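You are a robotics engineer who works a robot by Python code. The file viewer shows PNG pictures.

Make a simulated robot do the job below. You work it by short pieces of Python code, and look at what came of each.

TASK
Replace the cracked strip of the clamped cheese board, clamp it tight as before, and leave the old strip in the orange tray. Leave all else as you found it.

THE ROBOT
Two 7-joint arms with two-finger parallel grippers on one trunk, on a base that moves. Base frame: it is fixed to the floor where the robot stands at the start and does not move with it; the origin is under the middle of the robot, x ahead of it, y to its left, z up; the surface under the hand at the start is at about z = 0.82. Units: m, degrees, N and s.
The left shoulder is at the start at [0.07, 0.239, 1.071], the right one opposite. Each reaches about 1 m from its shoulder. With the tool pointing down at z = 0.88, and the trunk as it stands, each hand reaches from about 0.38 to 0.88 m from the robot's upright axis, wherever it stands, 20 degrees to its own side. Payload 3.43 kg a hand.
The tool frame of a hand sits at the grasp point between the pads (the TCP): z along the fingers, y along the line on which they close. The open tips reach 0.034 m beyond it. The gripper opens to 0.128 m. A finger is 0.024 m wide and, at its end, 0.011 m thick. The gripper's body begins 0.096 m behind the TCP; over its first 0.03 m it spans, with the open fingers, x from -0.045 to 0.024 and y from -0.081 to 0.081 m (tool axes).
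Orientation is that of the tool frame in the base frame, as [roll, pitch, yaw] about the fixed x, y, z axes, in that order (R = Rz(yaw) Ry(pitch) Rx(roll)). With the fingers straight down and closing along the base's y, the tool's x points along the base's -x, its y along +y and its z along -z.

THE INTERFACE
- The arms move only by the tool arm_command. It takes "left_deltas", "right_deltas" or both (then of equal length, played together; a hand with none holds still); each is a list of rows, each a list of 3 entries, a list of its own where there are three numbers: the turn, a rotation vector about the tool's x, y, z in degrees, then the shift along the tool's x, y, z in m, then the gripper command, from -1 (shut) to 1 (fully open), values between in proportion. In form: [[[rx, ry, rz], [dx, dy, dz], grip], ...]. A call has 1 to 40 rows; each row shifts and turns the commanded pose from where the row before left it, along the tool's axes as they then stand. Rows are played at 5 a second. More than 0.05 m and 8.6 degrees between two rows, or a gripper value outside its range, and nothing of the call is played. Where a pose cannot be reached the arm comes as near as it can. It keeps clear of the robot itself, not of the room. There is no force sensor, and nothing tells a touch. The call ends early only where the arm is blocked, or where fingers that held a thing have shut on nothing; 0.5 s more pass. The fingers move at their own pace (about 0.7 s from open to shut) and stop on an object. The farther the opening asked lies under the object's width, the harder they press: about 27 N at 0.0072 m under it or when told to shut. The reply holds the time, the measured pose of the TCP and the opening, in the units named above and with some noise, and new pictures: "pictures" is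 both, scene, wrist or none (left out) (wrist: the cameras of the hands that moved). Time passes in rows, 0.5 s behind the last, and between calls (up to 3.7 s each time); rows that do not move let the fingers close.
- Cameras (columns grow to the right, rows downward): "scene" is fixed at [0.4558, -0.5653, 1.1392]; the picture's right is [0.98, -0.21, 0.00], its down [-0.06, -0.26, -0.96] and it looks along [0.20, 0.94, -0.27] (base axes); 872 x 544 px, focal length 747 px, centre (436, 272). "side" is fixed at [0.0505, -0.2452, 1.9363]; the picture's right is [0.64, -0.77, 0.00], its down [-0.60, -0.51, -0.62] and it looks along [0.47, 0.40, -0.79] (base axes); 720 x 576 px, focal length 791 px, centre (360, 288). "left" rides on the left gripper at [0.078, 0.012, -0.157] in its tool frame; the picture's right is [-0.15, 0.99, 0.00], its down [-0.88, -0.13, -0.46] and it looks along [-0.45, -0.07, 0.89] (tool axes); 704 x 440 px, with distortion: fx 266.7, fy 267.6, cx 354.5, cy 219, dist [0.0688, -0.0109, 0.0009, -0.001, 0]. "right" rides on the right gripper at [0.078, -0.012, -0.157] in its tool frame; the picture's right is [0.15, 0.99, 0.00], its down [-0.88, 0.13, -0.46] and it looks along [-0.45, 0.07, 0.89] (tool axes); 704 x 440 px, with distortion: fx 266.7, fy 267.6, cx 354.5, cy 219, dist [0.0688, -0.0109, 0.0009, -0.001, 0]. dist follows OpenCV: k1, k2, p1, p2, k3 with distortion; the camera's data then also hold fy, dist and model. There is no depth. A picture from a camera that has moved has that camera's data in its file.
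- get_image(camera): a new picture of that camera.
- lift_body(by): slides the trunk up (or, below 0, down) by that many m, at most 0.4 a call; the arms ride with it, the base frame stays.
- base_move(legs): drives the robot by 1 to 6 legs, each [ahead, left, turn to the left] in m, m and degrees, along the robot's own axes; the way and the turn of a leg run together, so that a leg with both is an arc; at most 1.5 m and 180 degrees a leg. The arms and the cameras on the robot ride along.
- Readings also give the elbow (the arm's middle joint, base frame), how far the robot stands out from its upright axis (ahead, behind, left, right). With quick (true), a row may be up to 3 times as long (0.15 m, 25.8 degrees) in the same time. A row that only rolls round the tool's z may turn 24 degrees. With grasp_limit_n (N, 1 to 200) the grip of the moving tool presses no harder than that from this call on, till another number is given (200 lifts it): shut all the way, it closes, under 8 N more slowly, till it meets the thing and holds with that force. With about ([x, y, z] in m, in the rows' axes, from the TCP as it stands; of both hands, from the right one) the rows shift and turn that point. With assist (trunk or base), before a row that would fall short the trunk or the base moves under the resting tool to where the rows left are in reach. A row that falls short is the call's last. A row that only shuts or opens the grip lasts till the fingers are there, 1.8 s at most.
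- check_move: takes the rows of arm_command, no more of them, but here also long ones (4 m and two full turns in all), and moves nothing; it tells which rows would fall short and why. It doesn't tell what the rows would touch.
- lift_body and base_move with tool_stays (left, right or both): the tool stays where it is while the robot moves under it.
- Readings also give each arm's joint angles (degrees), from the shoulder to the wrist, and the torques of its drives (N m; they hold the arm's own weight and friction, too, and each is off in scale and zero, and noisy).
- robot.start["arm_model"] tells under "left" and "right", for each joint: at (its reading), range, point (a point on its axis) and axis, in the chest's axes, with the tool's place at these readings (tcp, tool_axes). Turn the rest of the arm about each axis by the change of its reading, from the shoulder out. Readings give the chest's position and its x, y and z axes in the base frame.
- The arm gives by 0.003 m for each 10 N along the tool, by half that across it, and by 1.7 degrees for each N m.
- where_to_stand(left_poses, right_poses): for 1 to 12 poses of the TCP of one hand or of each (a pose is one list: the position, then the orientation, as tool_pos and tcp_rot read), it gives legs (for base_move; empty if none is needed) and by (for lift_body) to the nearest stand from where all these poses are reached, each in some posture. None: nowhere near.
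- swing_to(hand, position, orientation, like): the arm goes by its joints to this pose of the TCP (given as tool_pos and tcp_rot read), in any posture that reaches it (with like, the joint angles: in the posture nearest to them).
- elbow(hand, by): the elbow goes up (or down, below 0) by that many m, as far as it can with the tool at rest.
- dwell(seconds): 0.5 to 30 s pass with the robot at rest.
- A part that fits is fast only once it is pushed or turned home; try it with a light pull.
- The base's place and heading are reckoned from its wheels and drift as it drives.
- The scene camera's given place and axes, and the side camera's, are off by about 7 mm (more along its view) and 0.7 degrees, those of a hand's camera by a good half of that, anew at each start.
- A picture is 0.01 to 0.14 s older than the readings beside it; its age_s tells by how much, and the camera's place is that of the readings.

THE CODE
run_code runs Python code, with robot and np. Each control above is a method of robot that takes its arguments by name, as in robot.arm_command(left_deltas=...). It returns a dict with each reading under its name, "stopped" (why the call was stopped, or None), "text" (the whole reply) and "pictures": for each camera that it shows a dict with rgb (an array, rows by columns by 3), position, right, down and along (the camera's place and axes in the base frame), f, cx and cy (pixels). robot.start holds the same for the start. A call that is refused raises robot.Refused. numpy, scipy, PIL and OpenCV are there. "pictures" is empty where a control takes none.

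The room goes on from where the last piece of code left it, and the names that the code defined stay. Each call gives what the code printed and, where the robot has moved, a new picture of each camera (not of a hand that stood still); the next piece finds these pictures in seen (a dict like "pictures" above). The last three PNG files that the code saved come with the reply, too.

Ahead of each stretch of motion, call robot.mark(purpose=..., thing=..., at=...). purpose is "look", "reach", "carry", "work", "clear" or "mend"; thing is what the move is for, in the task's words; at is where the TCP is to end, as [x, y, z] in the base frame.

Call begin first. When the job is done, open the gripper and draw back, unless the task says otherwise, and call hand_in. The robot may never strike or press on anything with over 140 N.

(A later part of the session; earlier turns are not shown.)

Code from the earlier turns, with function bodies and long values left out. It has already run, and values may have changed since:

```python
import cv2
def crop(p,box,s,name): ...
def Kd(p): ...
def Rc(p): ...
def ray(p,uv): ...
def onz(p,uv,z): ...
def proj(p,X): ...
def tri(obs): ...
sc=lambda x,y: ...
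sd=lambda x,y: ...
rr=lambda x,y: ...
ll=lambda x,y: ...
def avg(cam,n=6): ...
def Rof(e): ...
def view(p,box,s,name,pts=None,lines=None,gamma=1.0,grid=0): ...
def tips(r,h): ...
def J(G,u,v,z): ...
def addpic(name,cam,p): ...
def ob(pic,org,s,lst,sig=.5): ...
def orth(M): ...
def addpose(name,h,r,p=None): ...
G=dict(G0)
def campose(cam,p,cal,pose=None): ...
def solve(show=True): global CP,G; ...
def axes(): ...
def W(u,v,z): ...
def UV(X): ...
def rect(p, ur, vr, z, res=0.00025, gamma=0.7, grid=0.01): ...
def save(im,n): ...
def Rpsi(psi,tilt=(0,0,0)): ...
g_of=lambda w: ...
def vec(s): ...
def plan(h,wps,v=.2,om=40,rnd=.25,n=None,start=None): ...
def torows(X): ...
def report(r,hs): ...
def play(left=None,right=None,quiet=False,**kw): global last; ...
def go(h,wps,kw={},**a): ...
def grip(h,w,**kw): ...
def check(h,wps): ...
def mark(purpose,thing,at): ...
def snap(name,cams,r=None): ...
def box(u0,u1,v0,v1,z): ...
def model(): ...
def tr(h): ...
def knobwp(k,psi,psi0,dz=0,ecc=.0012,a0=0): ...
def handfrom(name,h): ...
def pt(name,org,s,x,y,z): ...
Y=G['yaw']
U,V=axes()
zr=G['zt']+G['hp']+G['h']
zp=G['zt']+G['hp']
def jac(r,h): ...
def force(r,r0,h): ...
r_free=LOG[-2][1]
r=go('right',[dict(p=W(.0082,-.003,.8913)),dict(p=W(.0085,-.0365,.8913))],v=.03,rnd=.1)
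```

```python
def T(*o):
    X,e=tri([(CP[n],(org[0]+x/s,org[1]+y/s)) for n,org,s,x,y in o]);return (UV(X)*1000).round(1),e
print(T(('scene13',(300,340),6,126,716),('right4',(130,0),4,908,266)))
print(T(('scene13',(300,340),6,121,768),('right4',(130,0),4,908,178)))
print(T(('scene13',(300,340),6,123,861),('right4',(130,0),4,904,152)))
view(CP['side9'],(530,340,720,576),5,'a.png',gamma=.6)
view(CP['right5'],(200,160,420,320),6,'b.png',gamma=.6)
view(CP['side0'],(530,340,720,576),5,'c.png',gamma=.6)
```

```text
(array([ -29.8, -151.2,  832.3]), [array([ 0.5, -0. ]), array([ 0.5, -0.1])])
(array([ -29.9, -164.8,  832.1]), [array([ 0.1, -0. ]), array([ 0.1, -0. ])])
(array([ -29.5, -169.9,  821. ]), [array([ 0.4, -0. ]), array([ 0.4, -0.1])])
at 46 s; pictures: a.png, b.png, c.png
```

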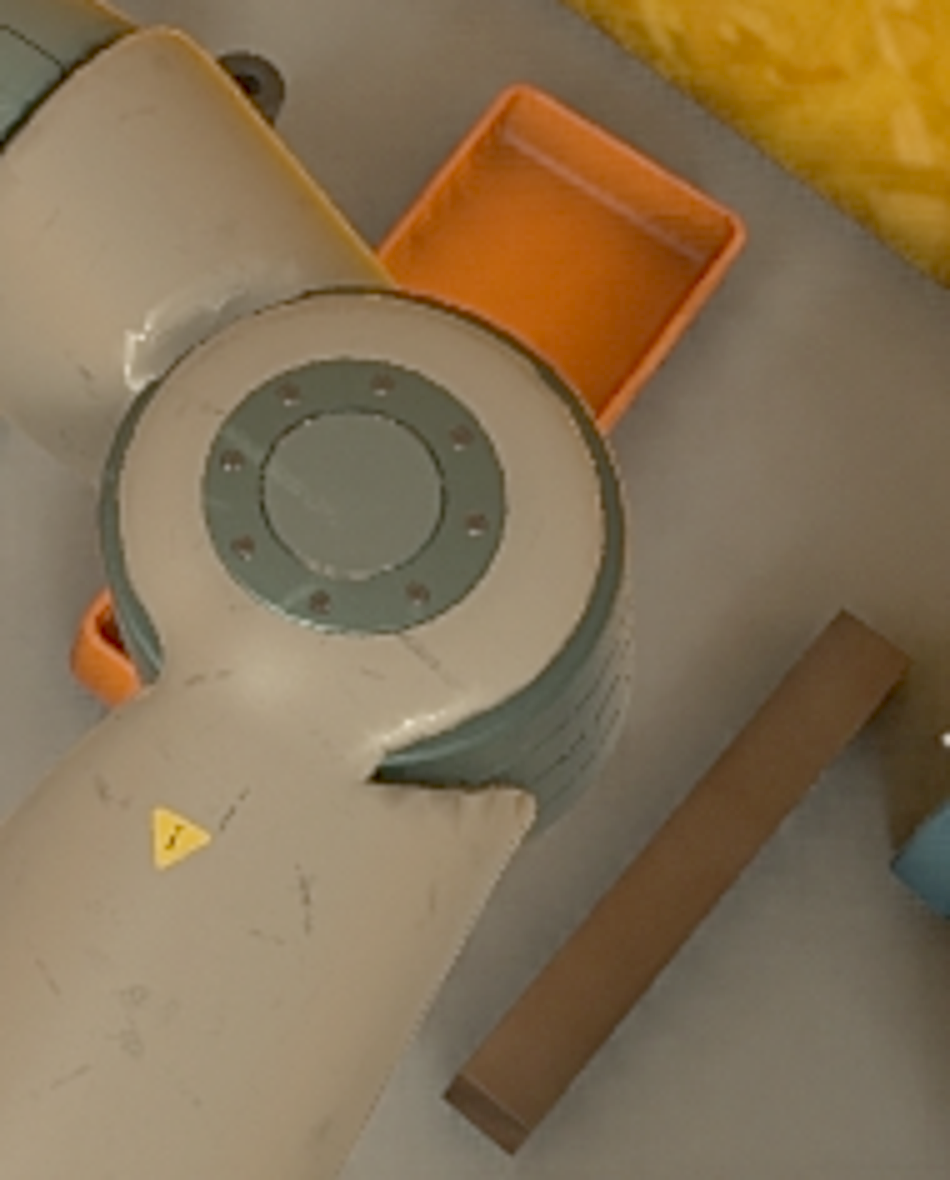

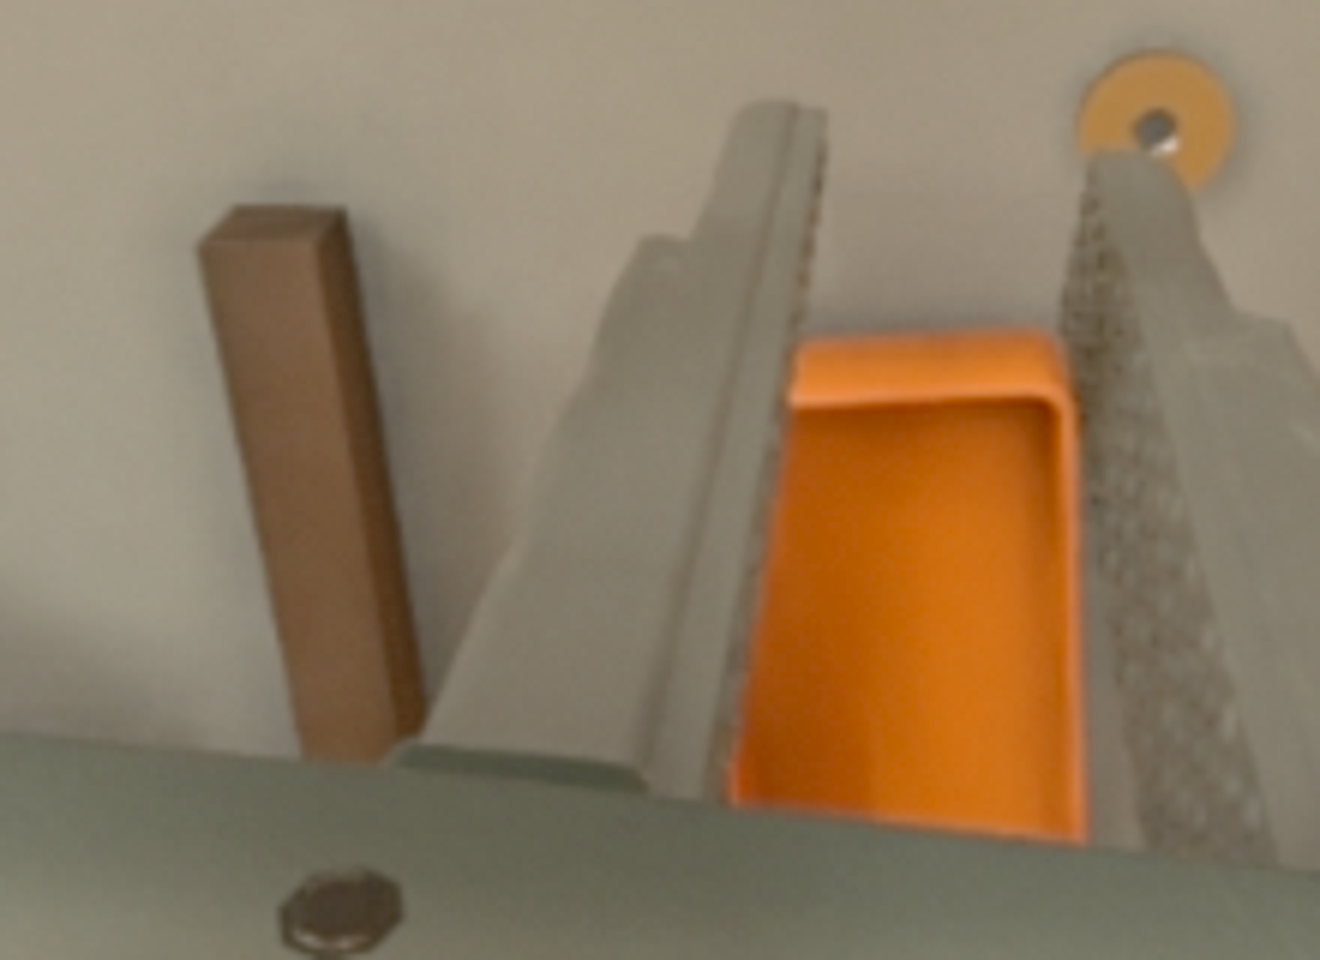

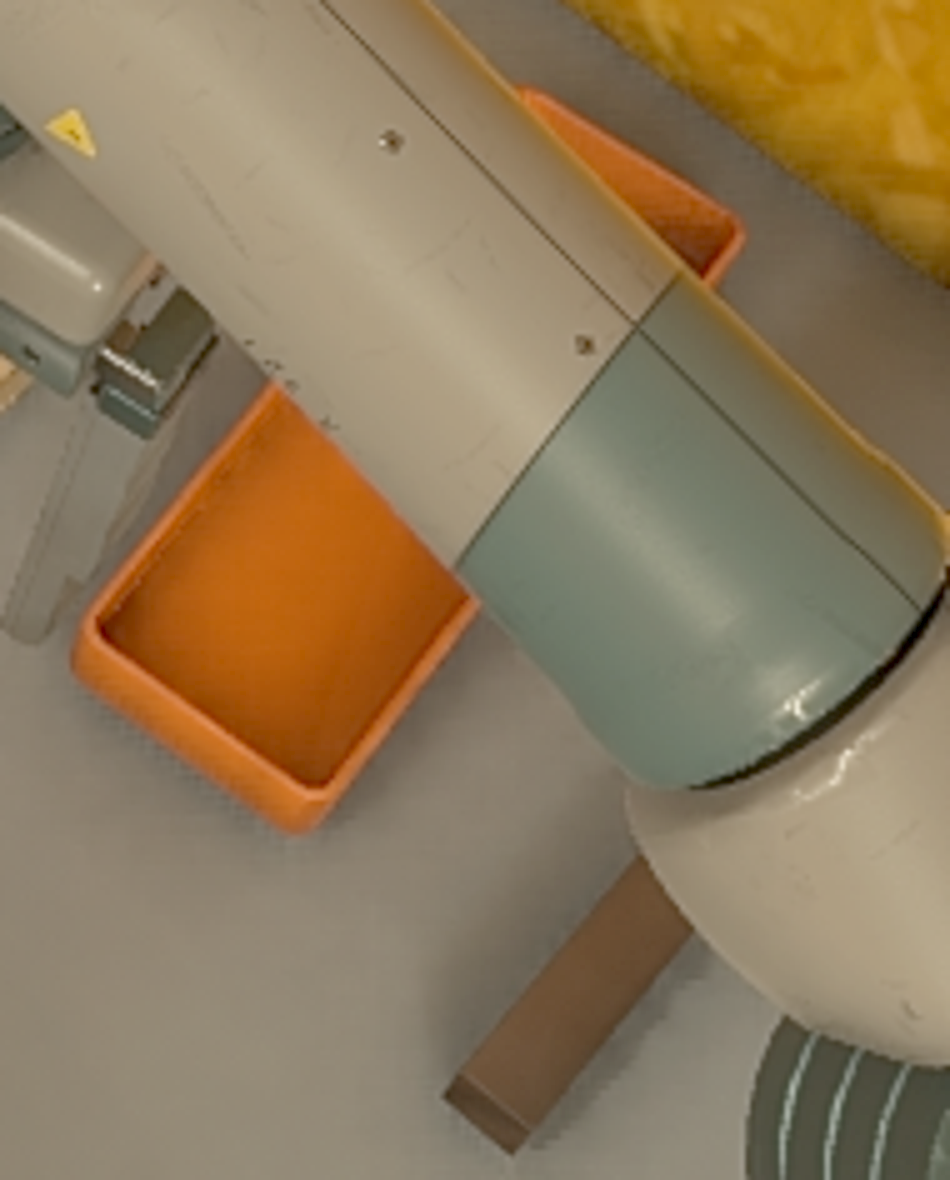

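```python
o9=(530,340);o5=(200,160)
print('new near L top',T(('side9',o9,5,463,1071),('right5',o5,6,315,242),('right0',(0,0),4,807,629)))
print('new near R top',T(('side9',o9,5,531,1130),('right5',o5,6,197,243),('right0',(0,0),4,735,621)))
print('new near L bot',T(('side9',o9,5,443,1097),('right5',o5,6,345,207),('right0',(0,0),4,836,618)))
print('new near R bot',T(('side9',o9,5,513,1156),('right5',o5,6,236,206),('right0',(0,0),4,772,603)))
for xy in((463,1071),(531,1130),(844,608),(912,660)): print(pt('side9',o9,5,*xy,.842))
print('tray NL in',T(('side0',o9,5,97,629),('right5',o5,6,1058,398),('scene0',(0,0),1,522,492)))
print('tray FL in',T(('side9',o9,5,521,95),('scene0',(0,0),1,826,456)))
for xy in((97,629),(318,790),(521,95),(738,229)): print(pt('side9',o9,5,*xy,.85))
print('sander',pt('side9',o9,5,893,866,.821))
```

```text
new near L top (array([  98.1, -395. ,  843. ]), [array([-0.8,  0.5]), array([-0.6, -0.3]), array([0.1, 1.2])])
new near R top (array([ 100.1, -417.6,  843.4]), [array([ 0.1, -0.1]), array([-0.2,  0.3]), array([ 0.2, -0.3])])
new near L bot (array([  98.5, -395. ,  822.7]), [array([-0.3,  0.2]), array([-0.2, -0.4]), array([-0.1,  0.7])])
new near R bot (array([ 100.5, -418. ,  820.7]), [array([-0.3,  0.3]), array([ 0.2, -0.3]), array([-0.4,  0.6])])
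[ 100.  -395.2  842. ]
[ 100.6 -417.5  842. ]
[ 298.4 -385.6  842. ]
[ 299.1 -408.6  842. ]
tray NL in (array([ 121.9, -242.6,  850.3]), [array([-0.5, -0.2]), array([-0.6, -0.2]), array([ 0.7, -0.3])])
tray FL in (array([ 369.2, -213.2,  850.5]), [array([-0.2,  0.1]), array([ 0.4, -0.2])])
[ 122.5 -243.3  850. ]
[ 131.3 -318.   850. ]
[ 370.  -213.1  850. ]
[ 379.9 -289.3  850. ]
sander [ 252.8 -440.8  821. ]
at 46 s; pictures: none, as the robot has not moved
```

```python
g1=W(.0127,-.1333,.8737)
mark('reach','cracked strip',g1)
r=go('right',[dict(p=W(.009,-.0355,.93),v=.09),dict(p=W(.018,-.085,.935),tilt=np.zeros(3),psi=Y+90,w=.012,v=.12),dict(p=W(.0127,-.139,.92),w=.042,v=.12),dict(p=W(.0127,-.137,.882),v=.07),dict(p=g1,v=.03)],rnd=.12)
snap('14',['right','scene','side'])
view(CP['right14'],(250,0,550,300),4,'a.png',gamma=.6)
view(CP['scene14'],(300,340,460,500),6,'b.png',gamma=.7)
```

```text
right t 48.9 cmd uvz [  12.7 -133.3  873.7] psi 81.6 | err uvz [-2.6  0.   0.2] rot [ 0.13  0.18 -0.2 ] w 0.0407 stop None
    q [106.0, 17.7, -103.5, 108.6, -78.0, 77.1, 6.3] tau [21.27, 1.39, 8.85, -1.93, 0.0, 0.11, 0.14] chest [0.0049, 0.0018, 1.0702] base [-0.0034, -0.002, -0.1]
at 49 s; pictures: scene, right, side, a.png, b.png
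```

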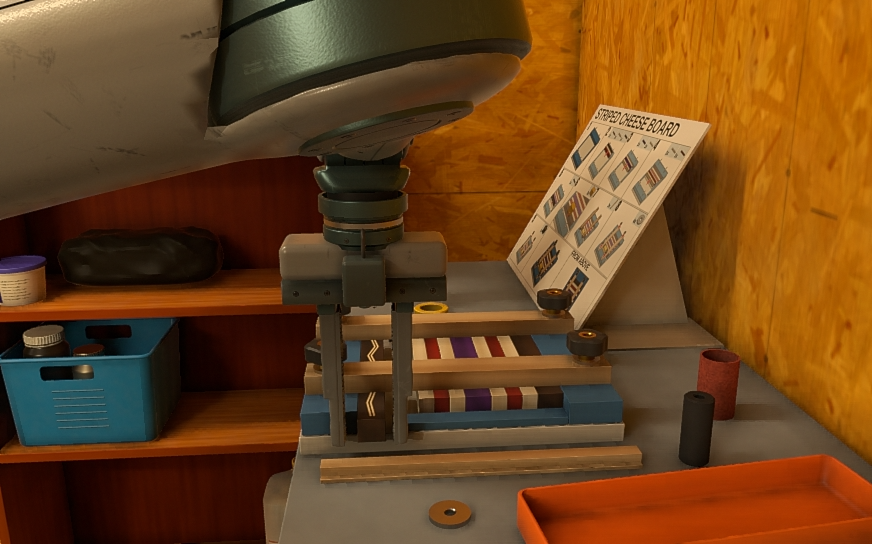

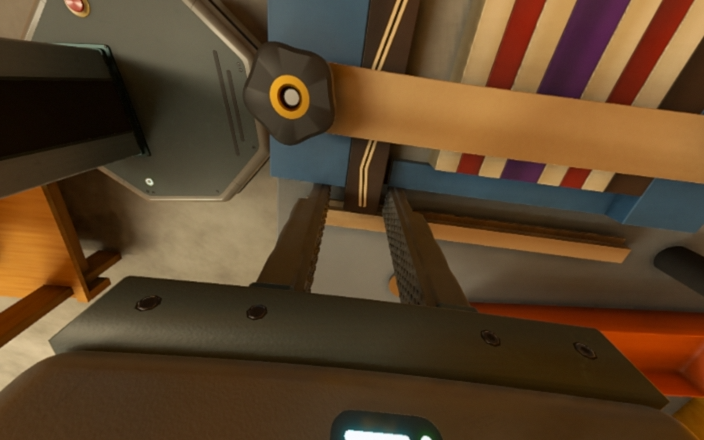

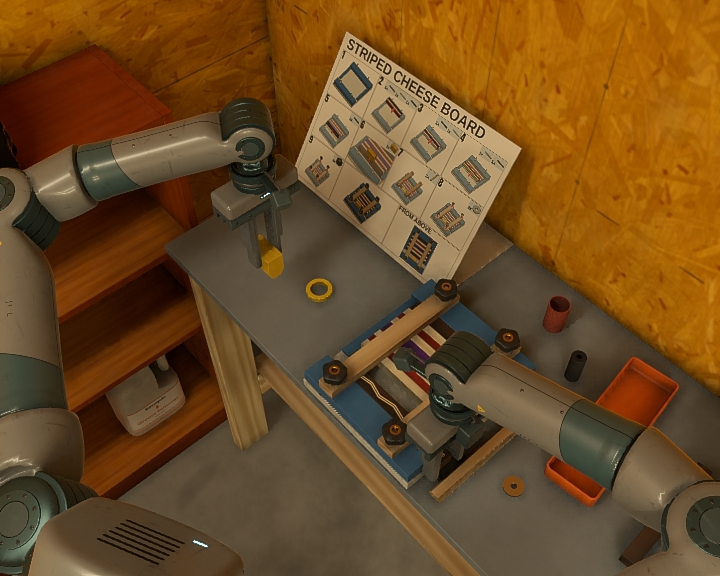

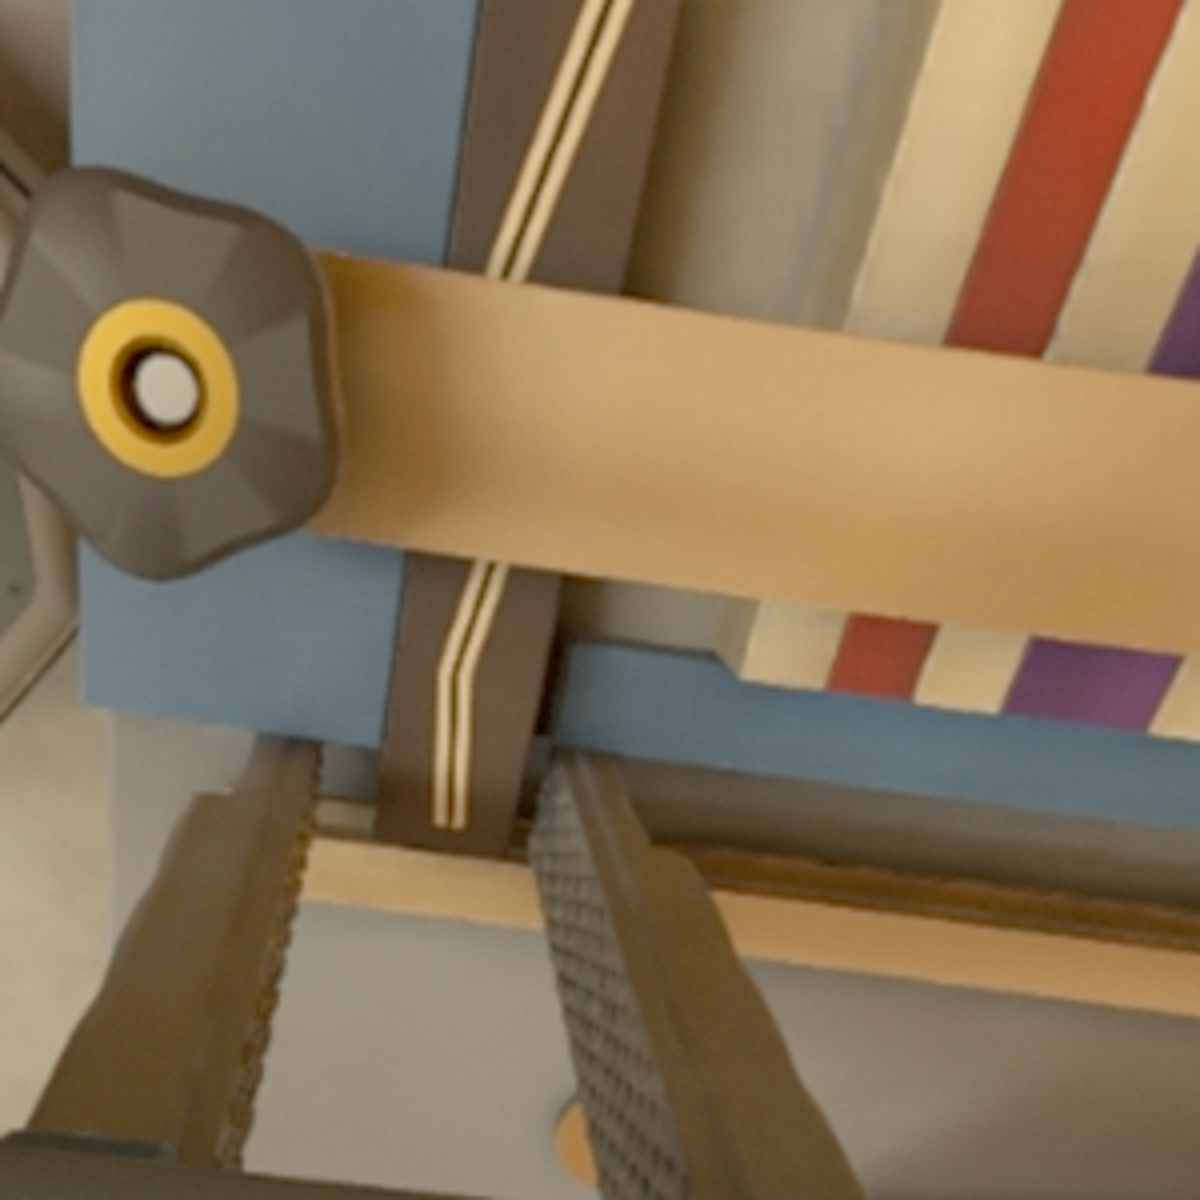

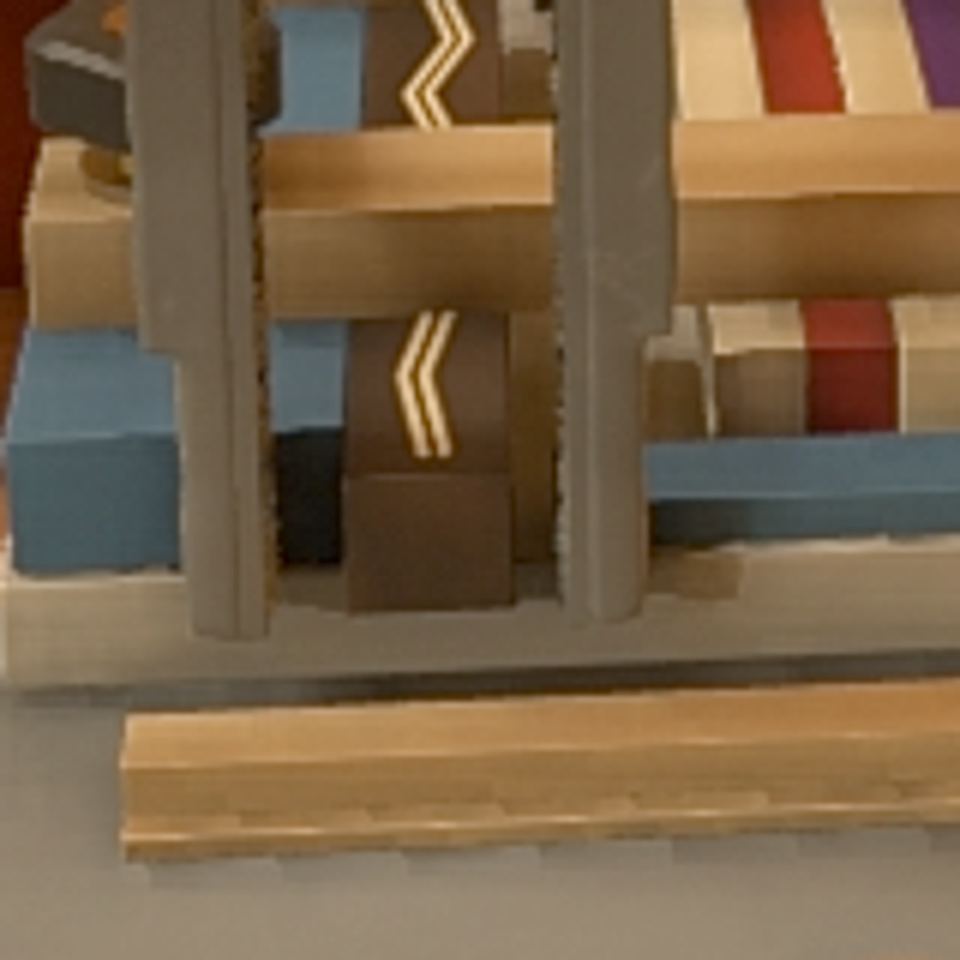

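```python
r=go('right',[dict(p=W(.0145,-.1333,.8737),w=0,t=.5),dict(t=.3)],rnd=.05)
assert .02<r['right_gripper_width']<.026
snap('15',['right'])
tdir=np.radians(6.76);tp=W(.251-.096*np.cos(tdir),-.2659-.096*np.sin(tdir),.8605)
mark('carry','cracked strip',tp)
r=go('right',[dict(p=W(.016,-.16,.8737),v=.05),dict(p=W(.0165,-.295,.8737),v=.09),dict(p=W(.0165,-.31,.884),v=.05)],rnd=.15)
snap('16',['right','scene','side'])
save(np.hstack([CP['right15']['rgb'][:260,290:460],CP['right16']['rgb'][:260,290:460]]).repeat(4,0).repeat(4,1),'a.png')
```

```text
right t 51.0 cmd uvz [  14.5 -133.3  873.7] psi 81.6 | err uvz [-3.3 -1.9 -1.4] rot [ 0.08 -0.11 -0.1 ] w 0.0235 stop None
    q [106.0, 17.8, -103.6, 108.5, -78.3, 77.2, 6.1] tau [21.52, 1.26, 9.08, -2.06, 0.02, 0.3, 0.24] chest [0.0048, 0.0018, 1.0702] base [-0.0034, -0.002, -0.1]
right t 54.2 cmd uvz [  16.5 -310.   884. ] psi 81.6 | err uvz [-1.9 -2.9  0.2] rot [-0.1   0.01 -0.1 ] w 0.0235 stop None
    q [109.5, 42.1, -106.4, 122.4, -79.6, 79.9, -4.3] tau [19.39, -1.76, 8.91, -1.39, 0.23, 0.23, 0.17] chest [0.0045, 0.0019, 1.0714] base [-0.0034, -0.002, -0.1]
at 54 s; pictures: scene, right, side, a.png
```

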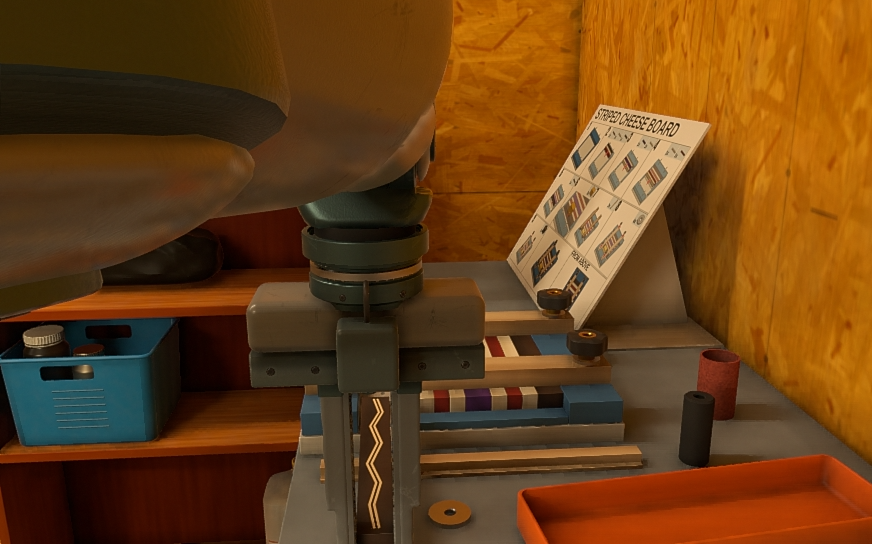

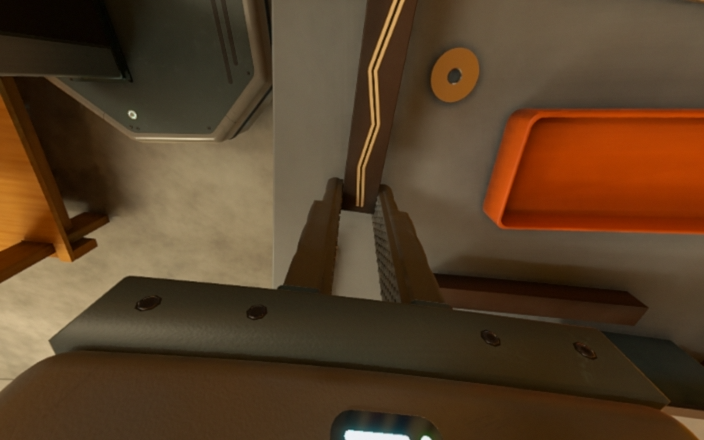

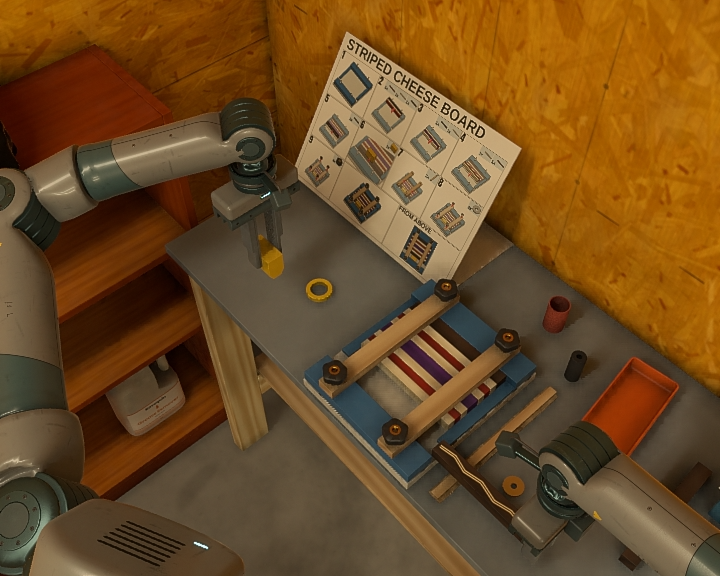

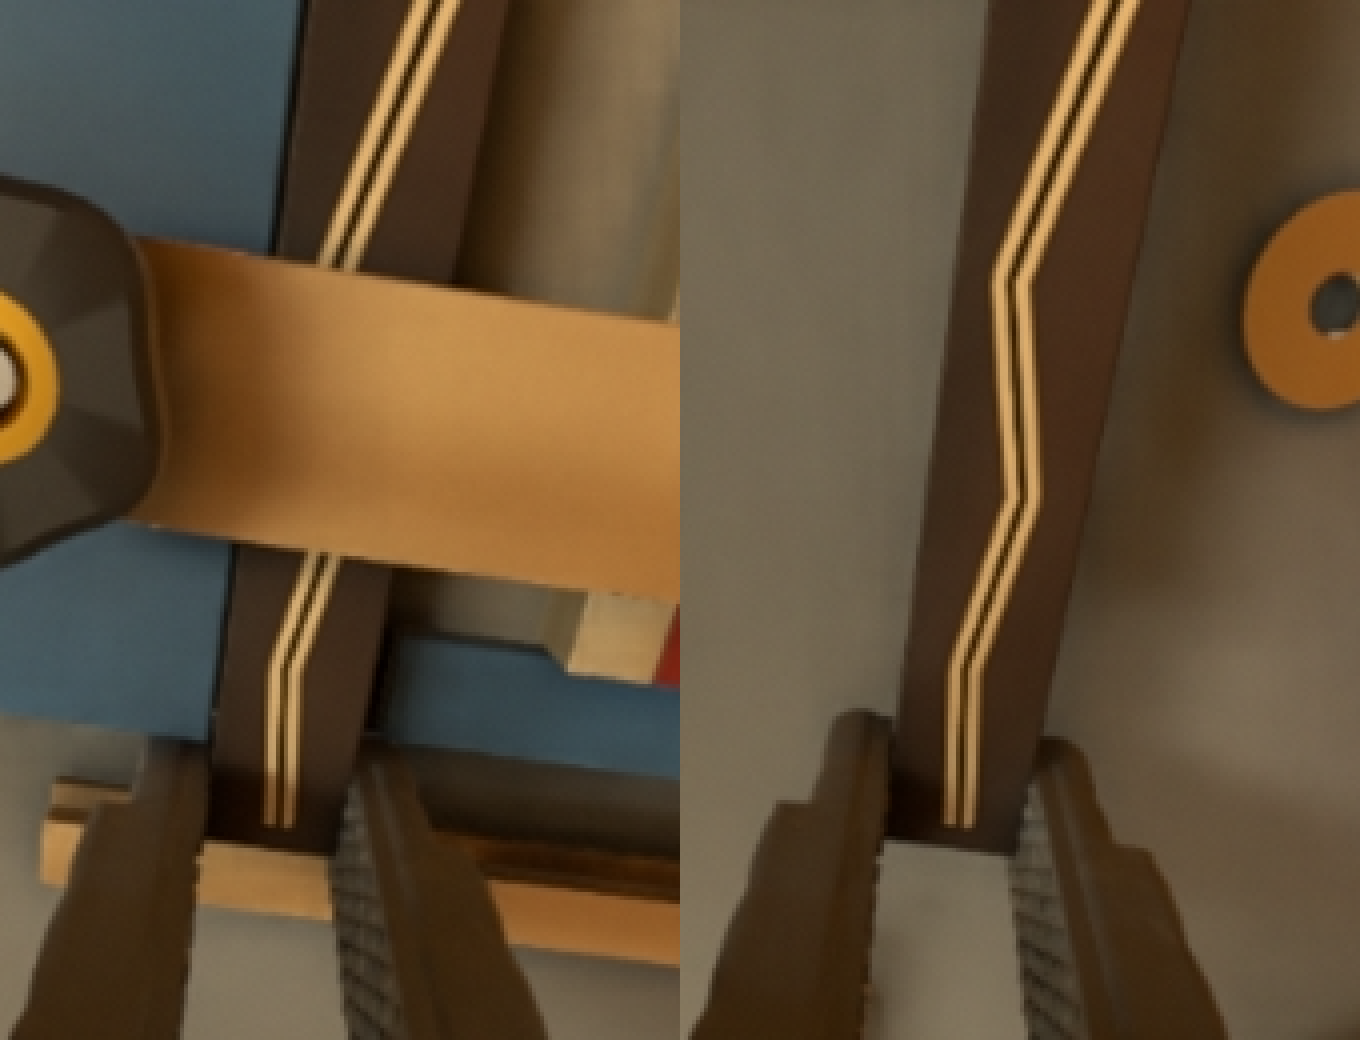

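```python
tp=W(.157,-.2755,.8597)
r=go('right',[dict(p=W(.0165,-.328,.915),v=.1),dict(p=W(.035,-.325,.95),psi=Y+70),dict(p=tp+[0,0,.075],psi=Y+6.8),dict(p=tp+[0,0,.012],v=.09),dict(p=tp,v=.03)],om=36,rnd=.18)
snap('17',['right','scene','side'])
```

```text
right t 58.8 cmd uvz [ 157.  -275.5  859.7] psi -1.6 | err uvz [-1.2 -1.6  0.1] rot [ 0.2  -0.01  0.  ] w 0.0235 stop None
    q [109.0, 30.5, -115.4, 93.7, -74.3, 73.8, 58.9] tau [22.94, -0.52, 8.99, -1.94, -0.07, 0.11, 0.23] chest [0.0049, 0.0021, 1.071] base [-0.0034, -0.002, -0.1]
at 59 s; pictures: scene, right, side
```

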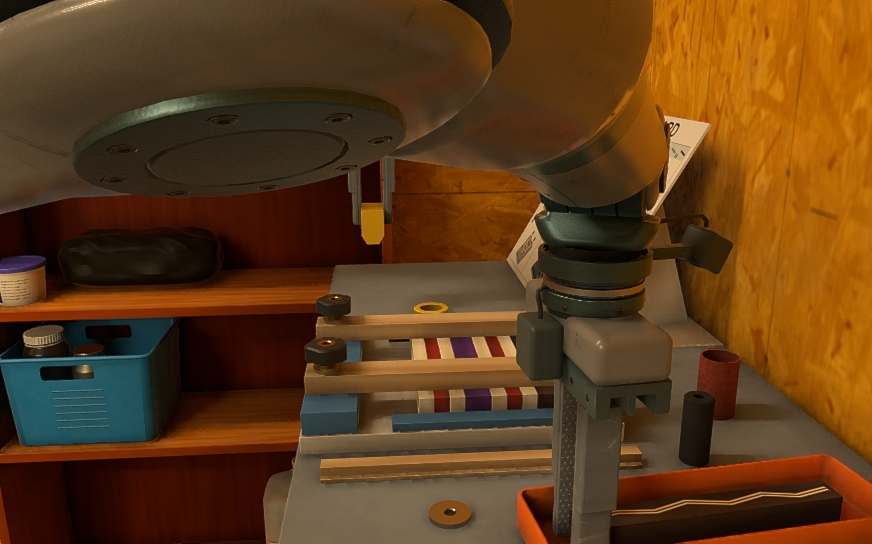

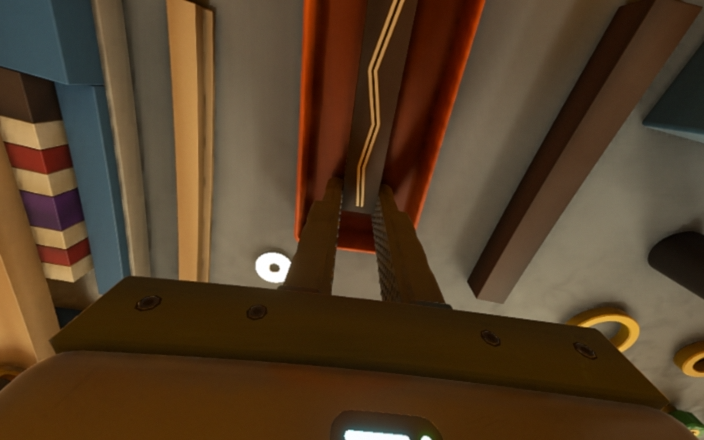

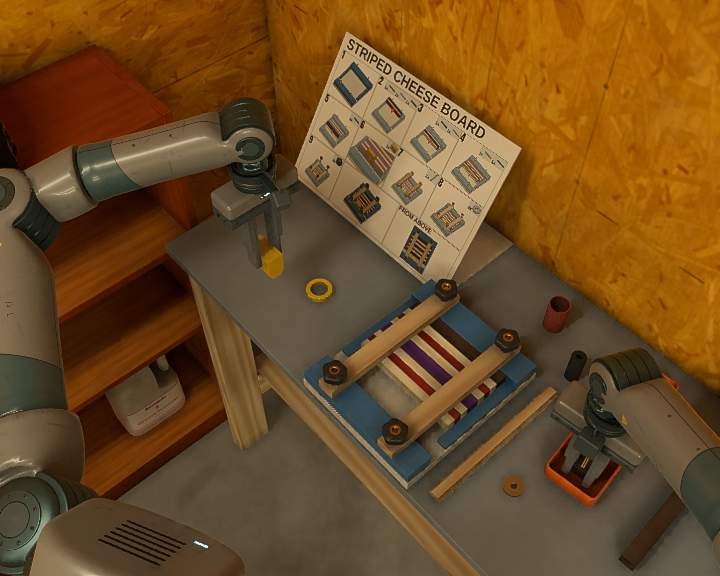

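```python
g2=W(.1032,-.4047,.858)
mark('clear','cracked strip',tp+[0,0,.05])
go('right',[dict(w=.038,t=.3),dict(t=.3),dict(p=tp+[0,0,.045],v=.1)],rnd=.1)
mark('reach','new strip',g2)
r=go('right',[dict(p=W(.12,-.37,.912),psi=Y+2.7,w=.044,v=.16),dict(p=g2+[0,0,.028],v=.1)],rnd=.15)
snap('18',['right','scene','side'])
save(rect(CP['right18'],(.08,.23),(-.46,-.35),.843,.00015,.55),'a.png')
save(np.hstack([rect(CP['right12'],(.01,.07),(.085,.125),zp+G['sh'],.0001,.55,.005)[:600],rect(CP['right14'],(.01,.07),(-.125,-.085),zp+G['sh'],.0001,.55,.005)[:600]]),'b.png')
save(np.hstack([rect(CP['right12'],(.01,.07),(.085,.125),zr,.0001,.55,.005)[:600],rect(CP['right14'],(.01,.07),(-.125,-.085),zr,.0001,.55,.005)[:600]]),'c.png')
```

```text
right t 61.1 cmd uvz [ 157.  -275.5  904.7] psi -1.6 | err uvz [-2.  -0.7  1. ] rot [0.1 0.1 0.1] w 0.038 stop None
    q [112.2, 30.6, -113.4, 92.7, -71.3, 77.9, 57.8] tau [23.09, -1.01, 9.08, -2.3, 0.18, 0.28, 0.15] chest [0.0048, 0.0022, 1.071] base [-0.0034, -0.002, -0.1]
right t 63.2 cmd uvz [ 103.2 -404.7  886. ] psi -5.7 | err uvz [-3.1 -1.3 -0.5] rot [-0.02 -0.2   0.3 ] w 0.0441 stop None
    q [115.6, 49.1, -117.5, 109.2, -76.9, 77.5, 60.2] tau [18.14, -4.48, 8.64, -1.7, 0.02, 0.2, 0.22] chest [0.0038, -0.0001, 1.0704] base [-0.0034, -0.002, -0.1]
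at 63 s; pictures: scene, right, side, a.png, b.png, c.png
```

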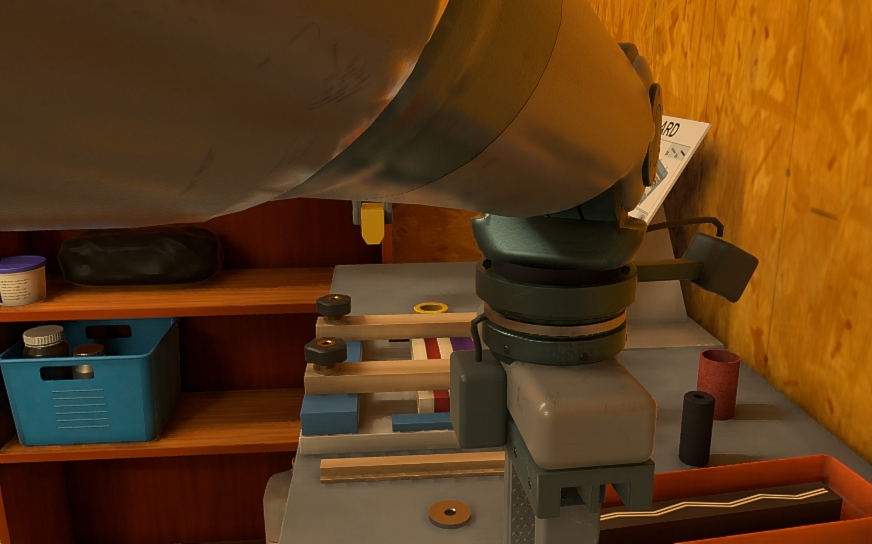

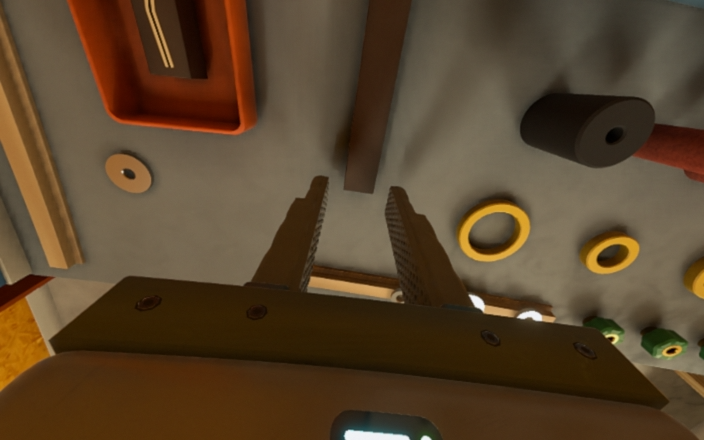

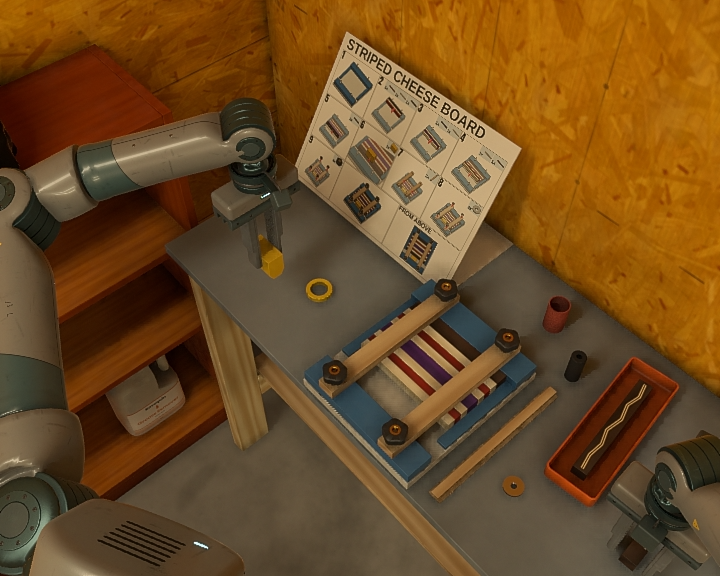

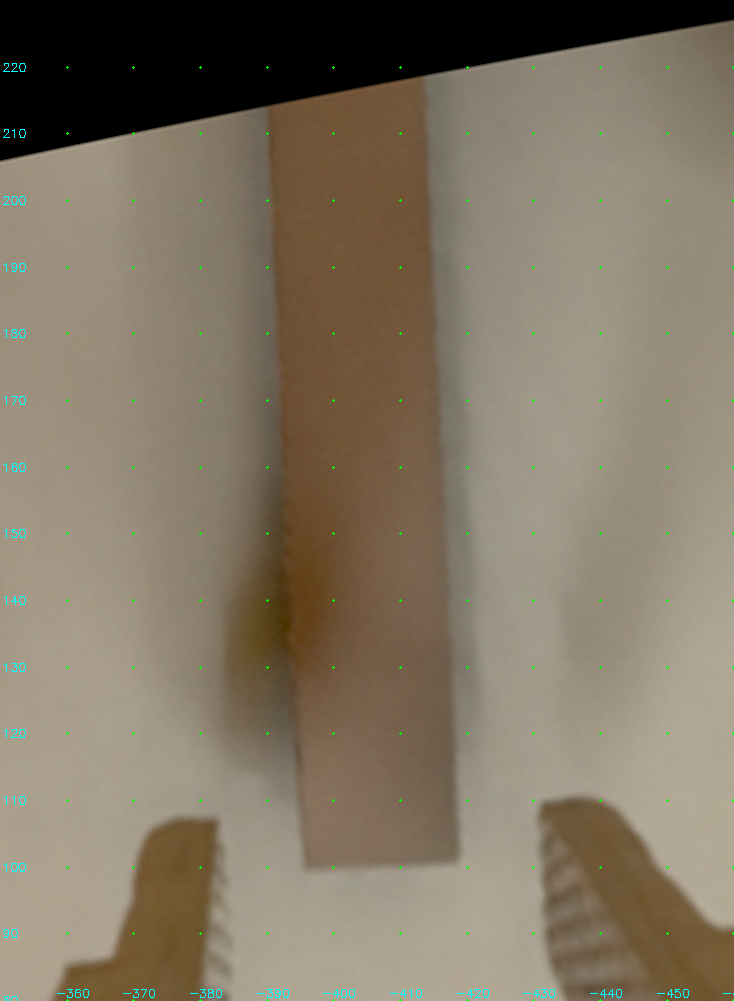

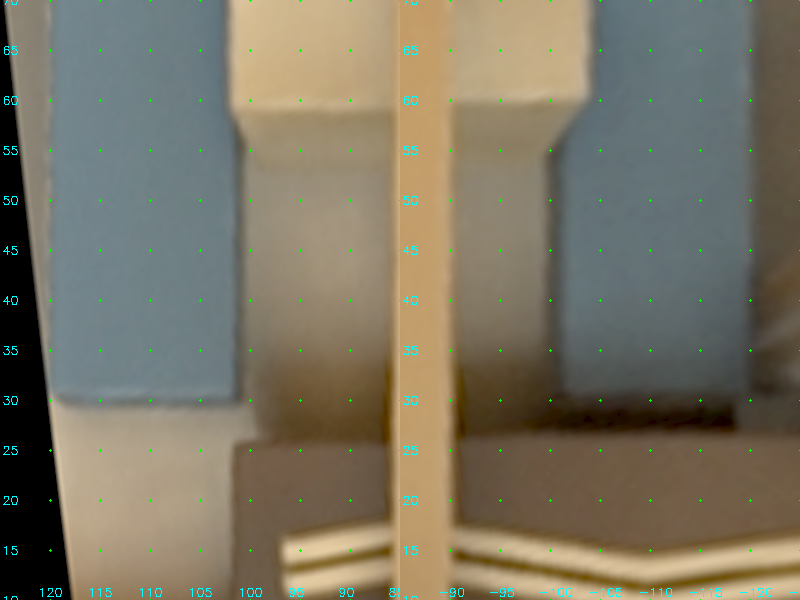

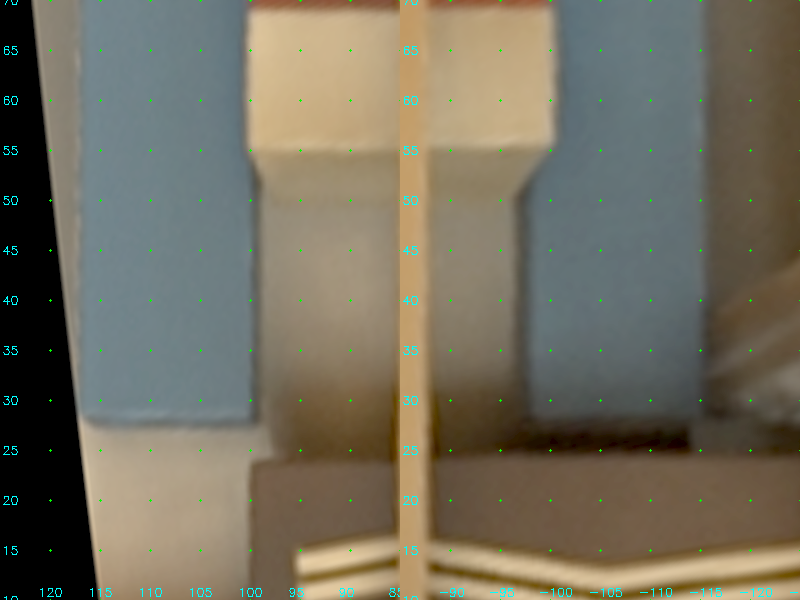

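```python
g2=W(.105,-.4057,.858)
go('right',[dict(p=g2,psi=Y+2.4)],v=.06,rnd=.12)
r=grip('right',0)
snap('19',['right','scene','side'])
g2m=np.array(r['right_tool_pos']);print(UV(g2m))
def inhand(n):
    return (255*(CP[n]['rgb'][:260,290:460]/255.)**.6).astype(np.uint8)
save(cv2.resize(np.hstack([inhand('right16'),inhand('right19')]),None,fx=4,fy=4,interpolation=cv2.INTER_CUBIC),'a.png')
save(rect(CP['right19'],(.08,.23),(-.46,-.35),.843,.00015,.55),'b.png')
```

```text
right t 64.4 cmd uvz [ 105.  -405.7  858. ] psi -6.0 | err uvz [-2.4 -0.6 -1.3] rot [ 0.  -0.   0.1] w 0.0441 stop None
    q [112.8, 48.9, -118.2, 109.0, -79.3, 75.3, 61.0] tau [18.6, -4.52, 8.98, -1.59, -0.03, 0.13, 0.14] chest [0.0038, -0.0002, 1.0704] base [-0.0034, -0.002, -0.1]
right t 65.5 cmd uvz [ 105.  -405.7  858. ] psi -6.0 | err uvz [-2.6 -0.7 -1.3] rot [-0.1   0.01  0.1 ] w 0.0231 stop None
    q [112.8, 48.8, -118.2, 109.0, -79.3, 75.4, 61.1] tau [18.72, -4.69, 9.1, -1.67, 0.11, 0.16, 0.13] chest [0.0038, -0.0002, 1.0704] base [-0.0034, -0.002, -0.1]
[ 0.1024 -0.4064  0.8567]
at 65 s; pictures: scene, right, side, a.png, b.png
```

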